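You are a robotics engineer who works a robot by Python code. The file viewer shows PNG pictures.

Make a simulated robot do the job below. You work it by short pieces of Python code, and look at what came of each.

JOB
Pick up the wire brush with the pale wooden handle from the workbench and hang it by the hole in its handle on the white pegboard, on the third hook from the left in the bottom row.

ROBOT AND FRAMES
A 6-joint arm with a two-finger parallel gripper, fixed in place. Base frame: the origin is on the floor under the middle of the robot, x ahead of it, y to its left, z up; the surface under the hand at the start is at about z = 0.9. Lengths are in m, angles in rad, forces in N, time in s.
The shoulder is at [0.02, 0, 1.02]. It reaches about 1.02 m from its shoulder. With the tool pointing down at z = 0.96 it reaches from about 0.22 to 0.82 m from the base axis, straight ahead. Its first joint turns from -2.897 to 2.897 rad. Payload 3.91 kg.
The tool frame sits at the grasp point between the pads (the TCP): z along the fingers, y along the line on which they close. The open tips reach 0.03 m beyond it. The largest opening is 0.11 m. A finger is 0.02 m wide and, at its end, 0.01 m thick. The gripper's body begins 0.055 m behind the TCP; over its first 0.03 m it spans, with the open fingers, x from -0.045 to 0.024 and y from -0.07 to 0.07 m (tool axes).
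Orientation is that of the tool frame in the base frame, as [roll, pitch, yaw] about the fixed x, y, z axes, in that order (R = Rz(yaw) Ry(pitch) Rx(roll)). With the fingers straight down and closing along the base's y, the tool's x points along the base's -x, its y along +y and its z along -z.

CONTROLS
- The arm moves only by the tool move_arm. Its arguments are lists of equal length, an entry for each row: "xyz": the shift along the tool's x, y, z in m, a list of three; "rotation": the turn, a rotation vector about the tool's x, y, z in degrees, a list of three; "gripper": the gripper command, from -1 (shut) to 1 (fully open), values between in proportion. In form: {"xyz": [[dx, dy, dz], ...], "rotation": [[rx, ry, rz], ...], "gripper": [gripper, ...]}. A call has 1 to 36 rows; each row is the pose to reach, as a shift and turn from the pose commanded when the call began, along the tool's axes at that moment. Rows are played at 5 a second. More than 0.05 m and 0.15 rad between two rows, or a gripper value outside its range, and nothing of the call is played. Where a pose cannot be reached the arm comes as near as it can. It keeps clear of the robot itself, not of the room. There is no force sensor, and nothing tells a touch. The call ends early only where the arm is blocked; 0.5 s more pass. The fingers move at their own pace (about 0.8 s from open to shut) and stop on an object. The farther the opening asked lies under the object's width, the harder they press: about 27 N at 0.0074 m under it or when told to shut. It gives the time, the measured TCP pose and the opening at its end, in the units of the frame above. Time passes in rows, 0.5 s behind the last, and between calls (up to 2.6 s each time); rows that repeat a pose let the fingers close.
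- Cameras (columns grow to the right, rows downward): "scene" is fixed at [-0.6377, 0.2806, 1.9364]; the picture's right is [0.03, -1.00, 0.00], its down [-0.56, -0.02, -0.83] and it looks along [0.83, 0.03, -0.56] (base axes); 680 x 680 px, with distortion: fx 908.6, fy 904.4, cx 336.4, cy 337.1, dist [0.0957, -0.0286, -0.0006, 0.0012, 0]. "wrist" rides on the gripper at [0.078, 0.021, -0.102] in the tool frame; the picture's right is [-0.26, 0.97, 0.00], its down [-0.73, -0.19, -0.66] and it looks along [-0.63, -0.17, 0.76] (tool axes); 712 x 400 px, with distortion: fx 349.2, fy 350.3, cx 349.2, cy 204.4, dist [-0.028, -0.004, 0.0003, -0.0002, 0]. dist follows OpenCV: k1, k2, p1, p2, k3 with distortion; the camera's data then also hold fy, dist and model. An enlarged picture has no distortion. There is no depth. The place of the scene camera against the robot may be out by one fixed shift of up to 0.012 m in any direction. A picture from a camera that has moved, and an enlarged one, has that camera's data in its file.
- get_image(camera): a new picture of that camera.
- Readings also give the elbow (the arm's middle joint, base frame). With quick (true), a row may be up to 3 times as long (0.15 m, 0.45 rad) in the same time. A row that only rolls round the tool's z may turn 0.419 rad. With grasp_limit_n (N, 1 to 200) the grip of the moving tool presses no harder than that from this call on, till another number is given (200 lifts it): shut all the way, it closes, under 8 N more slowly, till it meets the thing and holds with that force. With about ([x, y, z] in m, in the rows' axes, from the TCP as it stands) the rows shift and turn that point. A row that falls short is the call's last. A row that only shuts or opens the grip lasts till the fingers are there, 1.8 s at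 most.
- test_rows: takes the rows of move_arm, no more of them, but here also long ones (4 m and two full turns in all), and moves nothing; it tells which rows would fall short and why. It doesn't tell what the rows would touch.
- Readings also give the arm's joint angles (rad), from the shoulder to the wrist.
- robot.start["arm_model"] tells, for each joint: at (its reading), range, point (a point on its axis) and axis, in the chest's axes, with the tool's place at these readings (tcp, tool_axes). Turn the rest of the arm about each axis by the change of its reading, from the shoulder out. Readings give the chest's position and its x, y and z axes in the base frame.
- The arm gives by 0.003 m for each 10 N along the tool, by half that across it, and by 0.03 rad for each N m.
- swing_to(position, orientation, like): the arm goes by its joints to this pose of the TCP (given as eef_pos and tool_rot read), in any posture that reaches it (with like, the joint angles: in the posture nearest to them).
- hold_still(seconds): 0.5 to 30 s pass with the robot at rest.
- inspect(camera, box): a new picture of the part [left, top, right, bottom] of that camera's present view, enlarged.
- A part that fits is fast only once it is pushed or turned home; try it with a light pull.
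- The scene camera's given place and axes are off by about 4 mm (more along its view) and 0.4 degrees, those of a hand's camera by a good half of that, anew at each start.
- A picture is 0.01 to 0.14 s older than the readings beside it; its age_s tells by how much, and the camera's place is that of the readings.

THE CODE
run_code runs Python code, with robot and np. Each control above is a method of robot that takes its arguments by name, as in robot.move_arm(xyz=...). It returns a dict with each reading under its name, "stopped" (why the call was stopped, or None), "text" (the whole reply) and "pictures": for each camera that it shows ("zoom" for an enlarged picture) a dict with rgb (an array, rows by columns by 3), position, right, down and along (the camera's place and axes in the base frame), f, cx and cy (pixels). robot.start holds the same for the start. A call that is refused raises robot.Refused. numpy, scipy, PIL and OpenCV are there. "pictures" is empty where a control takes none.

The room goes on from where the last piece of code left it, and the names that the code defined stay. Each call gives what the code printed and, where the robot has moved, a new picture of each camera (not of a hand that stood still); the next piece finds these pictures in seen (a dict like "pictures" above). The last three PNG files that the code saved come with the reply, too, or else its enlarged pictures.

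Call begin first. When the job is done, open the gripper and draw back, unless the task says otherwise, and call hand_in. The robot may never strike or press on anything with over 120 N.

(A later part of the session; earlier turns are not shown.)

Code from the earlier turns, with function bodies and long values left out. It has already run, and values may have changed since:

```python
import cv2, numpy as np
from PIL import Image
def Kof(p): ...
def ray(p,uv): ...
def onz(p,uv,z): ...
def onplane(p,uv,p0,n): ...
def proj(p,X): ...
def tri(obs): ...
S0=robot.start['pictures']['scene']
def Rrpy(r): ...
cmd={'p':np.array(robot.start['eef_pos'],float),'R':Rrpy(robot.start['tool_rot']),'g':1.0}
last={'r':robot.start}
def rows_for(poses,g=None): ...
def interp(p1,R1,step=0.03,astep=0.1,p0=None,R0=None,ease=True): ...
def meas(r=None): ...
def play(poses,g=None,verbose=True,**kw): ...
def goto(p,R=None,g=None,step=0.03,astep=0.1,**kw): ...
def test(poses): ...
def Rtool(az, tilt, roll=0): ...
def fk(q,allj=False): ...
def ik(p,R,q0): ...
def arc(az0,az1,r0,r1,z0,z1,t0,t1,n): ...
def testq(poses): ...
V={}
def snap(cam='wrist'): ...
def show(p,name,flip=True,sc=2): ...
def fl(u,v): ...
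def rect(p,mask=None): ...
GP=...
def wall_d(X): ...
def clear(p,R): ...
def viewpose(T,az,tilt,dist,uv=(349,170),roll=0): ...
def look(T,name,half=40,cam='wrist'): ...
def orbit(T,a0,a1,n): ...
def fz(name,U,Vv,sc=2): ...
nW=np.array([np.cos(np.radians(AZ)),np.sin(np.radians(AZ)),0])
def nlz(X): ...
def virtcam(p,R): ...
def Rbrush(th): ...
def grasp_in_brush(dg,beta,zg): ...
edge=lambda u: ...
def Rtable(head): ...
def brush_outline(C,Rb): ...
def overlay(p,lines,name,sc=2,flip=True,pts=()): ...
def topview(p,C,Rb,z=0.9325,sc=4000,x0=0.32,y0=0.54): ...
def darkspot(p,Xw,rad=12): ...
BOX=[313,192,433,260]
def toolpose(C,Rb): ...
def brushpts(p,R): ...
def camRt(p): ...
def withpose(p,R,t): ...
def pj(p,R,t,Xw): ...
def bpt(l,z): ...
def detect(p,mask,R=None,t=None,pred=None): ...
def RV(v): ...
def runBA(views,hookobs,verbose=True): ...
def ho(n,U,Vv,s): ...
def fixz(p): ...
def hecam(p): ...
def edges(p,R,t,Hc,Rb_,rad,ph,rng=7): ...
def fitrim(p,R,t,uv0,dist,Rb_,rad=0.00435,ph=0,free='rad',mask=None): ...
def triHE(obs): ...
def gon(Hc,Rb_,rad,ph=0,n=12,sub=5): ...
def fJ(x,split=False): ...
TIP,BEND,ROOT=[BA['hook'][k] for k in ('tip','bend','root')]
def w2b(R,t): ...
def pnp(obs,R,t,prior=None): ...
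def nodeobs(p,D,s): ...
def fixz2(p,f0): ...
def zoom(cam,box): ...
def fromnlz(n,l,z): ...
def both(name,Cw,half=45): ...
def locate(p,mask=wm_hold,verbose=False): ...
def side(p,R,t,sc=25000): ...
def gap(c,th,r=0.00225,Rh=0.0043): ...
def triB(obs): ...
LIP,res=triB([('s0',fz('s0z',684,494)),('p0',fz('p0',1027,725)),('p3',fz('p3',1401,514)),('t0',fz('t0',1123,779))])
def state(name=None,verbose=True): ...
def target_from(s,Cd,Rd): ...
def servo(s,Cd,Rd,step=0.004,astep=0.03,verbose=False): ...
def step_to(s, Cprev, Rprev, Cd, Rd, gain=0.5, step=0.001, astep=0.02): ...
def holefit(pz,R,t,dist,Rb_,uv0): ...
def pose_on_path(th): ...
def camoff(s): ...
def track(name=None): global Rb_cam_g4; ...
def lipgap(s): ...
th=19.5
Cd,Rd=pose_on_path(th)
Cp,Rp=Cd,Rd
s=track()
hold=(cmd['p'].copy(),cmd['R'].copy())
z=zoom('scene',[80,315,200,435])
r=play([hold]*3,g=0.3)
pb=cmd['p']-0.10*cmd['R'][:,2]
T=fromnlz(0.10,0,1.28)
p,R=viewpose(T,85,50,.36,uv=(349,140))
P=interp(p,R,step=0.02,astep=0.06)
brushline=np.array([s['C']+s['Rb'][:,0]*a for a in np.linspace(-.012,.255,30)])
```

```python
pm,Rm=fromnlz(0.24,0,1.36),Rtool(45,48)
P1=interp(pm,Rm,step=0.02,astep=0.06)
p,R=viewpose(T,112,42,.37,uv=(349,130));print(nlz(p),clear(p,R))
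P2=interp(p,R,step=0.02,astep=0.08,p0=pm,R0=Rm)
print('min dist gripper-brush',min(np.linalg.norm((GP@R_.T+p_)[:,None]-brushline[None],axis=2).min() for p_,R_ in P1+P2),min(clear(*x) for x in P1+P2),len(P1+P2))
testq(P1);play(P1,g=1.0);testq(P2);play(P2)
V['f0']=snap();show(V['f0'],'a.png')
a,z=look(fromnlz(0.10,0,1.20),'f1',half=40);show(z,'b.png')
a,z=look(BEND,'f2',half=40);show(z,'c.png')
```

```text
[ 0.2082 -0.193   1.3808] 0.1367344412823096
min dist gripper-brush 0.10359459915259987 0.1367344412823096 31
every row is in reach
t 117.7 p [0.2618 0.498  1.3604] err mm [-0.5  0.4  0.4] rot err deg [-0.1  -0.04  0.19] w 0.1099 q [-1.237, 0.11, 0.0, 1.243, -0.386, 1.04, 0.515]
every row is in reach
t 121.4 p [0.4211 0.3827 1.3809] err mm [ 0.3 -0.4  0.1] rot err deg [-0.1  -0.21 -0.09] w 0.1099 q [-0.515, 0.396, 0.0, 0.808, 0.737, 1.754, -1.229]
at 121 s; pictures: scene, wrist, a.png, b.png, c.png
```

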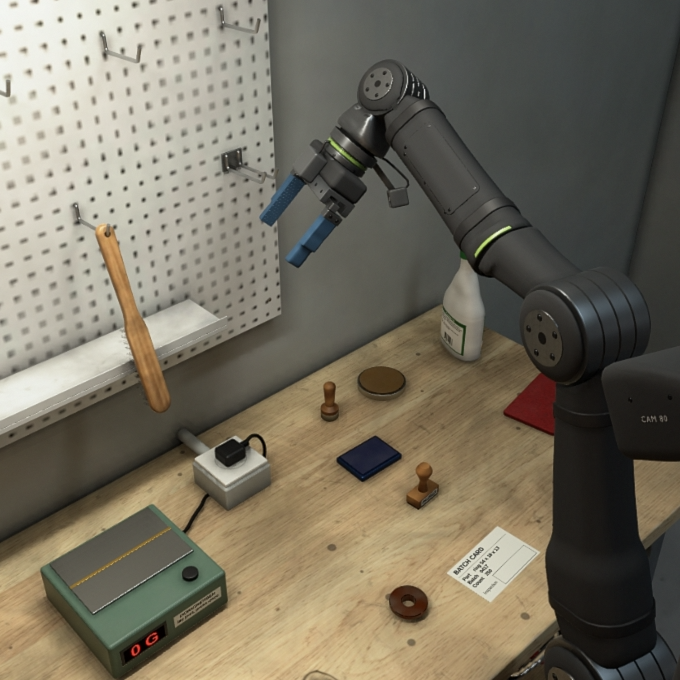

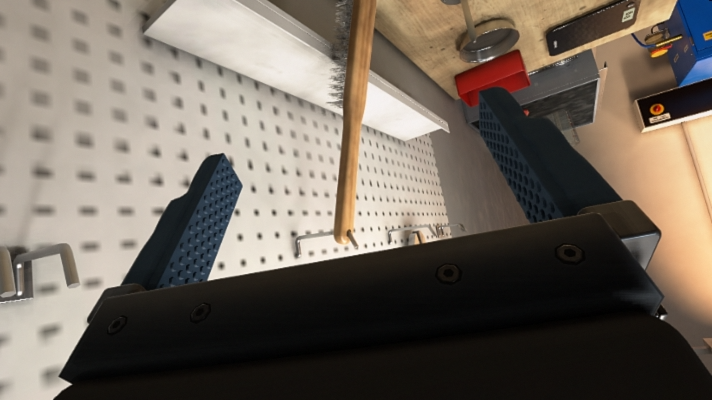

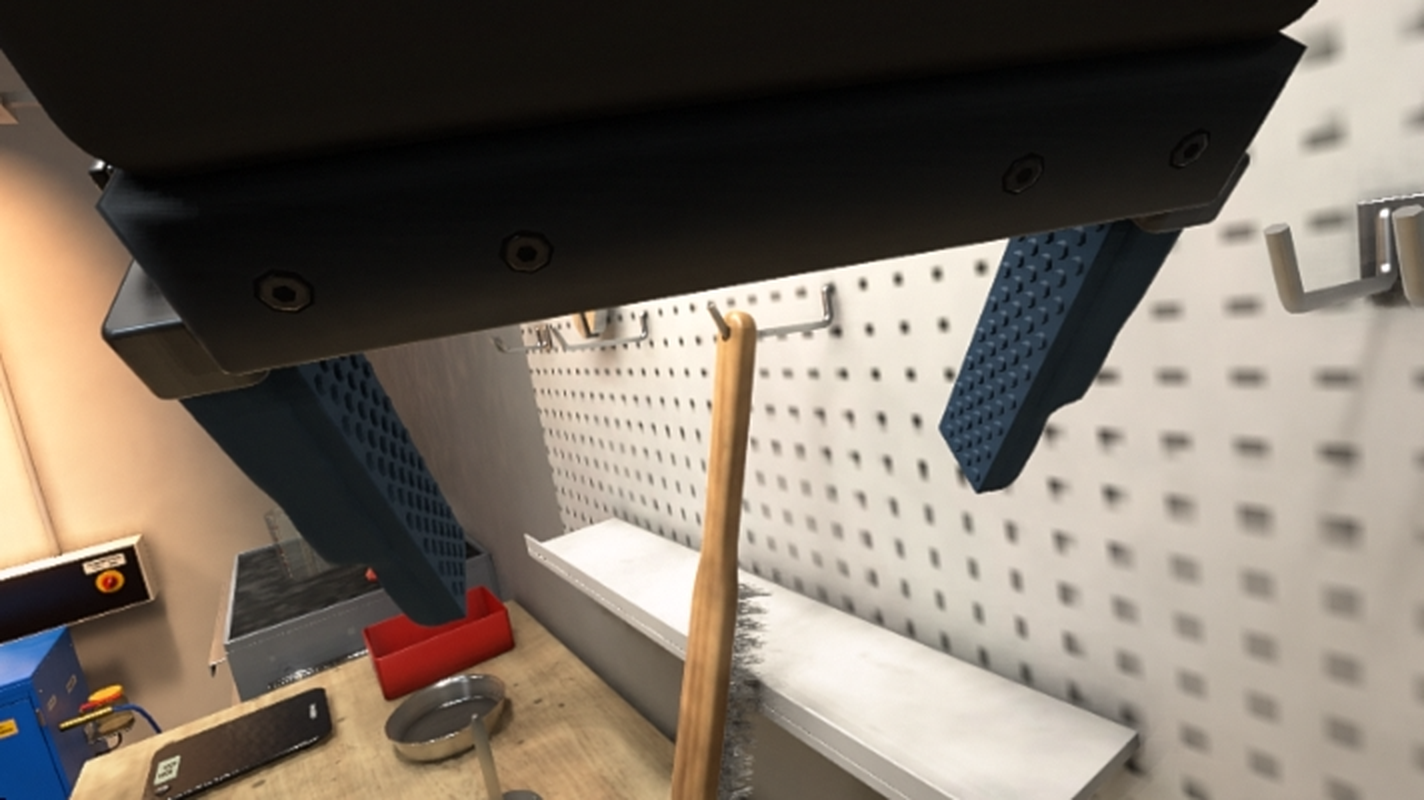

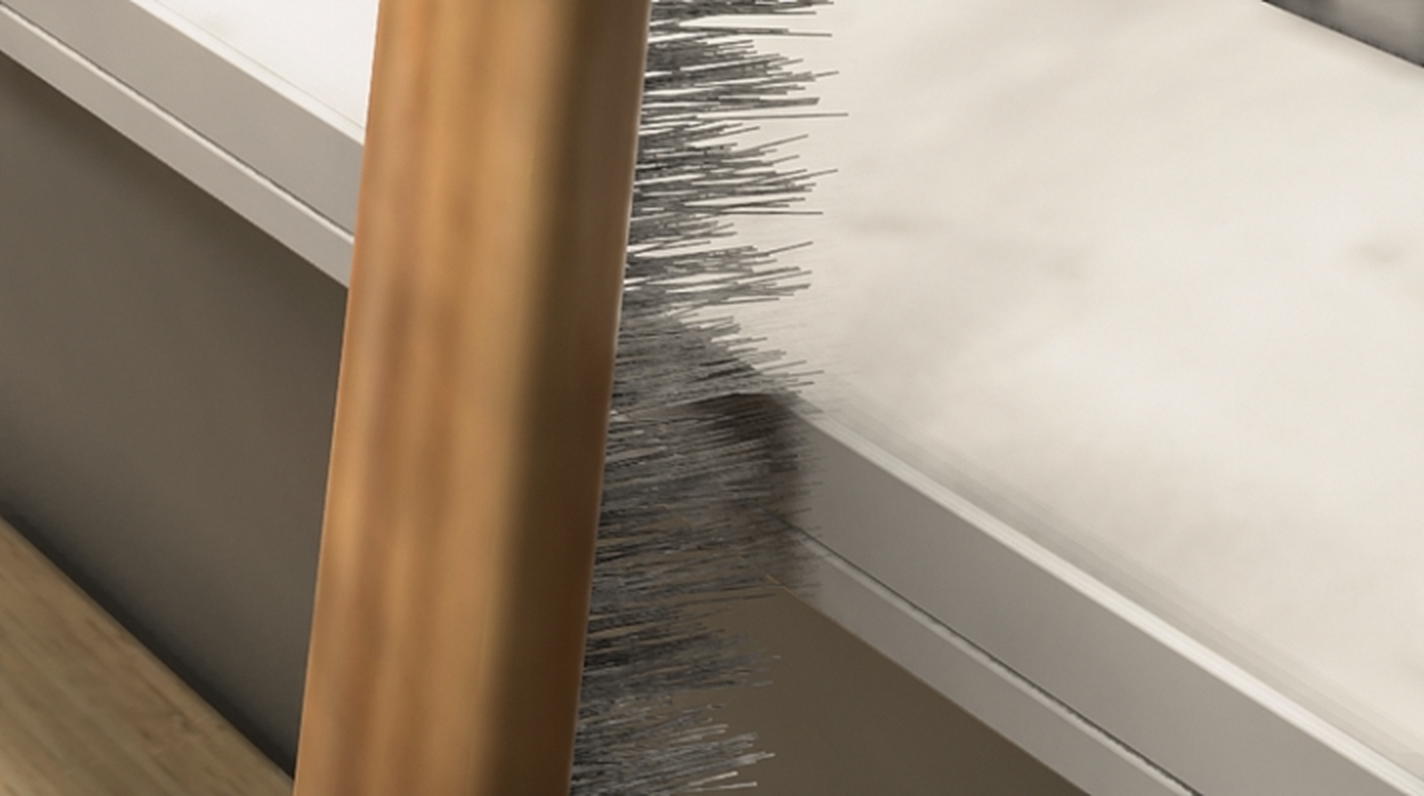

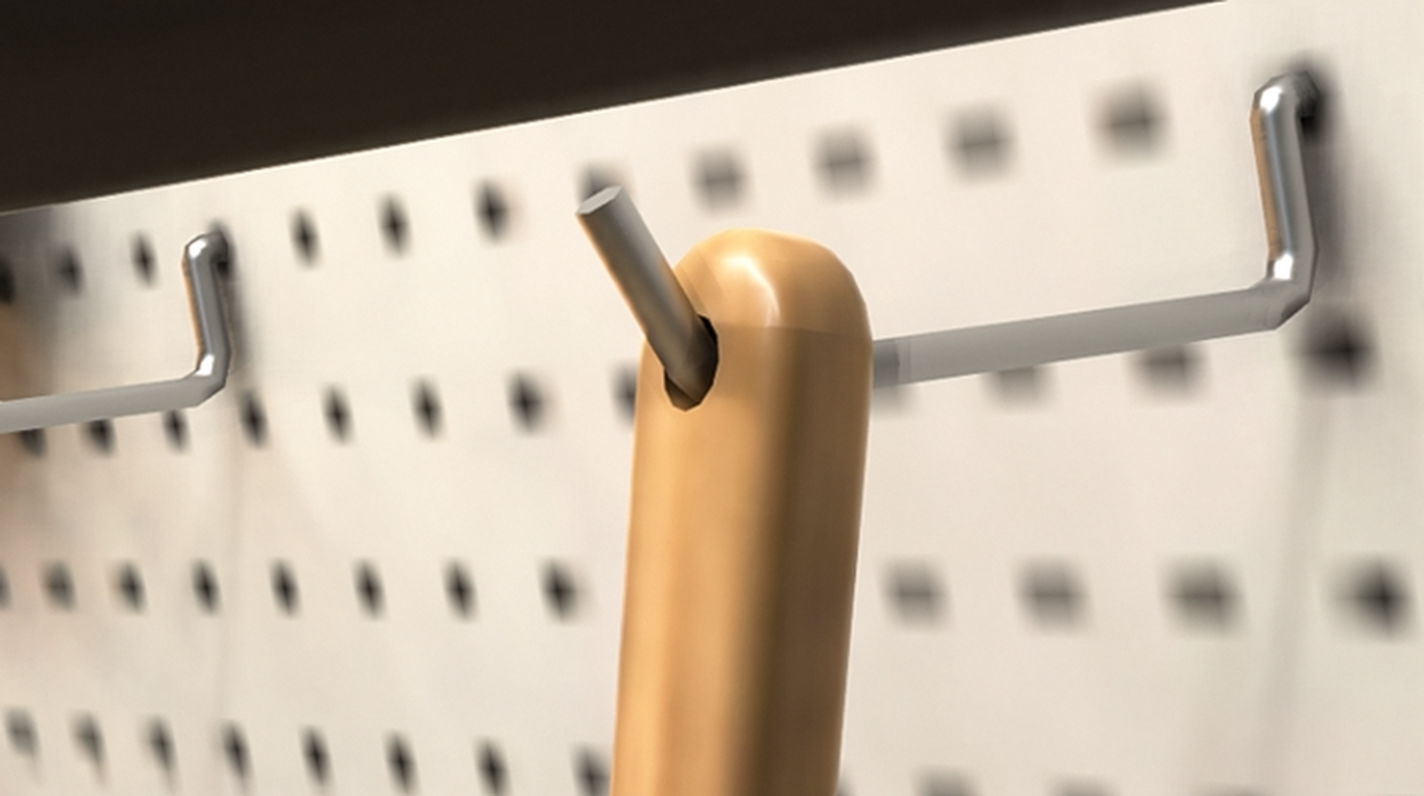

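```python
za=zoom('scene',[40,190,270,420])
p,R=np.array([0.40,0.20,1.33]),Rtool(35,15)
P=interp(p,R,step=0.02,astep=0.08);print(min(clear(*x) for x in P));testq(P);play(P)
P=interp(np.array([0.40,0.0,1.28]),Rtool(0,0),step=0.02,astep=0.08);testq(P);play(P)
last['r']=robot.hold_still(seconds=10)
zb=zoom('scene',[40,190,270,420]);F=snap('scene')
def gr(p): return cv2.GaussianBlur(p['rgb'].astype(np.float32).mean(2),(0,0),1)
for n,(y0,y1,x0,x1) in dict(top=(70,200,140,260),head=(540,680,270,420)).items():
    print(n,'shift px',cv2.phaseCorrelate(gr(za)[y0:y1,x0:x1].astype(np.float64),gr(zb)[y0:y1,x0:x1].astype(np.float64))[0])
d=np.clip(np.abs(gr(F)-gr(S0))*4,0,255).astype(np.uint8)
Image.fromarray(np.hstack([zb['rgb'],np.dstack([d]*3)])).save('a.png')
```

```text
0.13968093502366852
every row is in reach
t 125.8 p [0.3988 0.2001 1.3303] err mm [-1.2  0.1  0.3] rot err deg [-0.16 -0.12 -0.18] w 0.1099 q [-0.468, 0.037, 0.0, 1.237, 0.033, 1.607, -0.136]
every row is in reach
t 128.8 p [ 0.4005 -0.0009  1.2811] err mm [ 0.5 -0.9  1.1] rot err deg [ 0.38 -0.17  0.09] w 0.1099 q [0.003, 0.026, 0.0, 1.356, 0.005, 1.756, -0.002]
top shift px (0.02788562768067493, 0.5020103984701336)
head shift px (0.009235094347957329, -0.004286549864957578)
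at 139 s; pictures: scene, wrist, a.png
```

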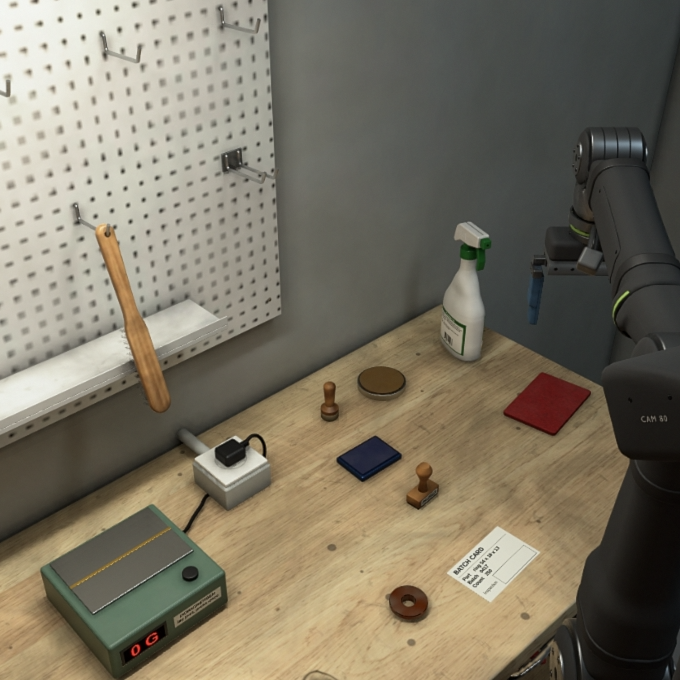

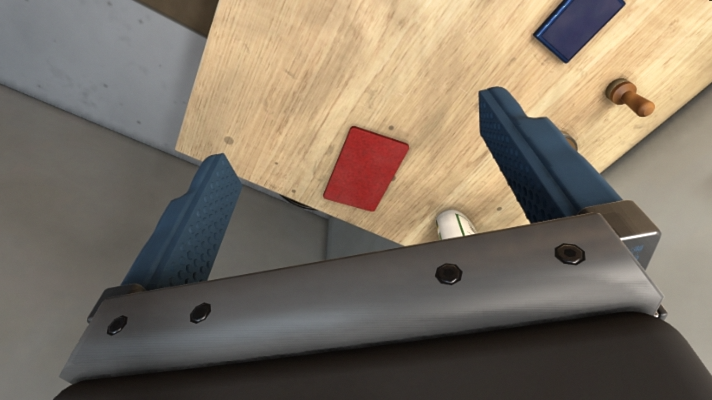

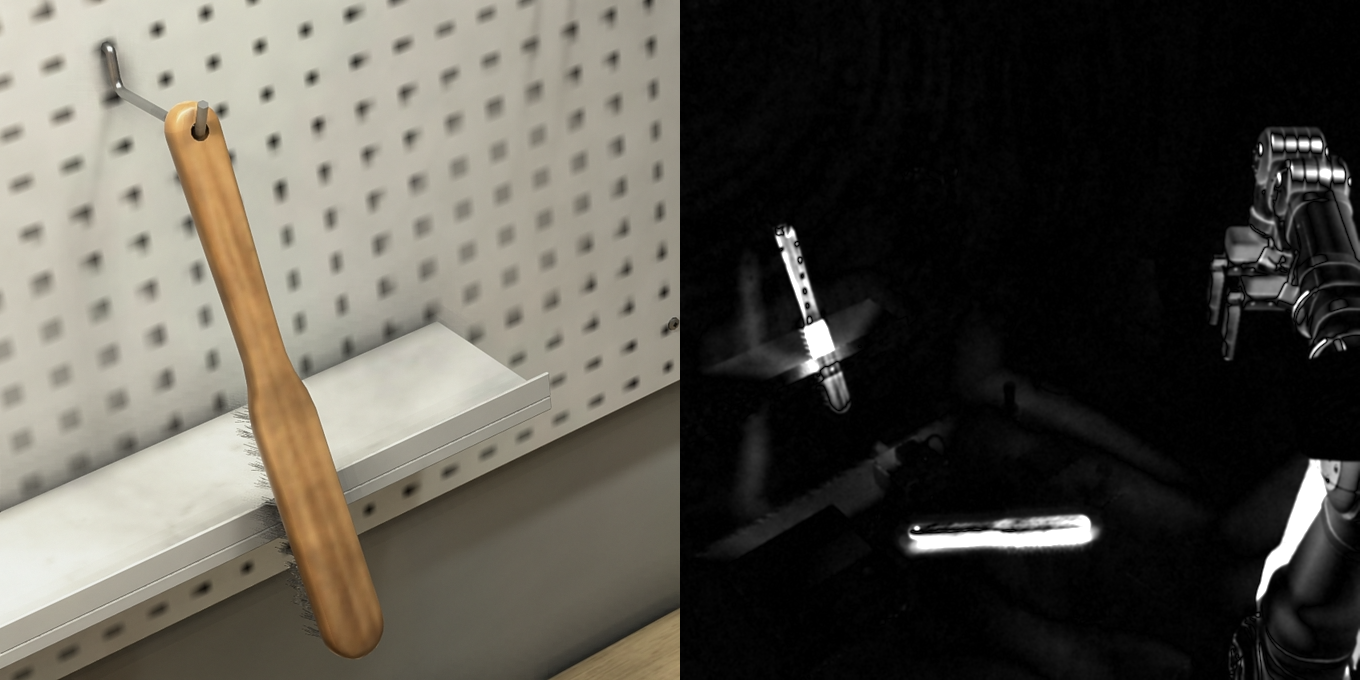

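Request:
hand_in()

```text
Handed in.
```

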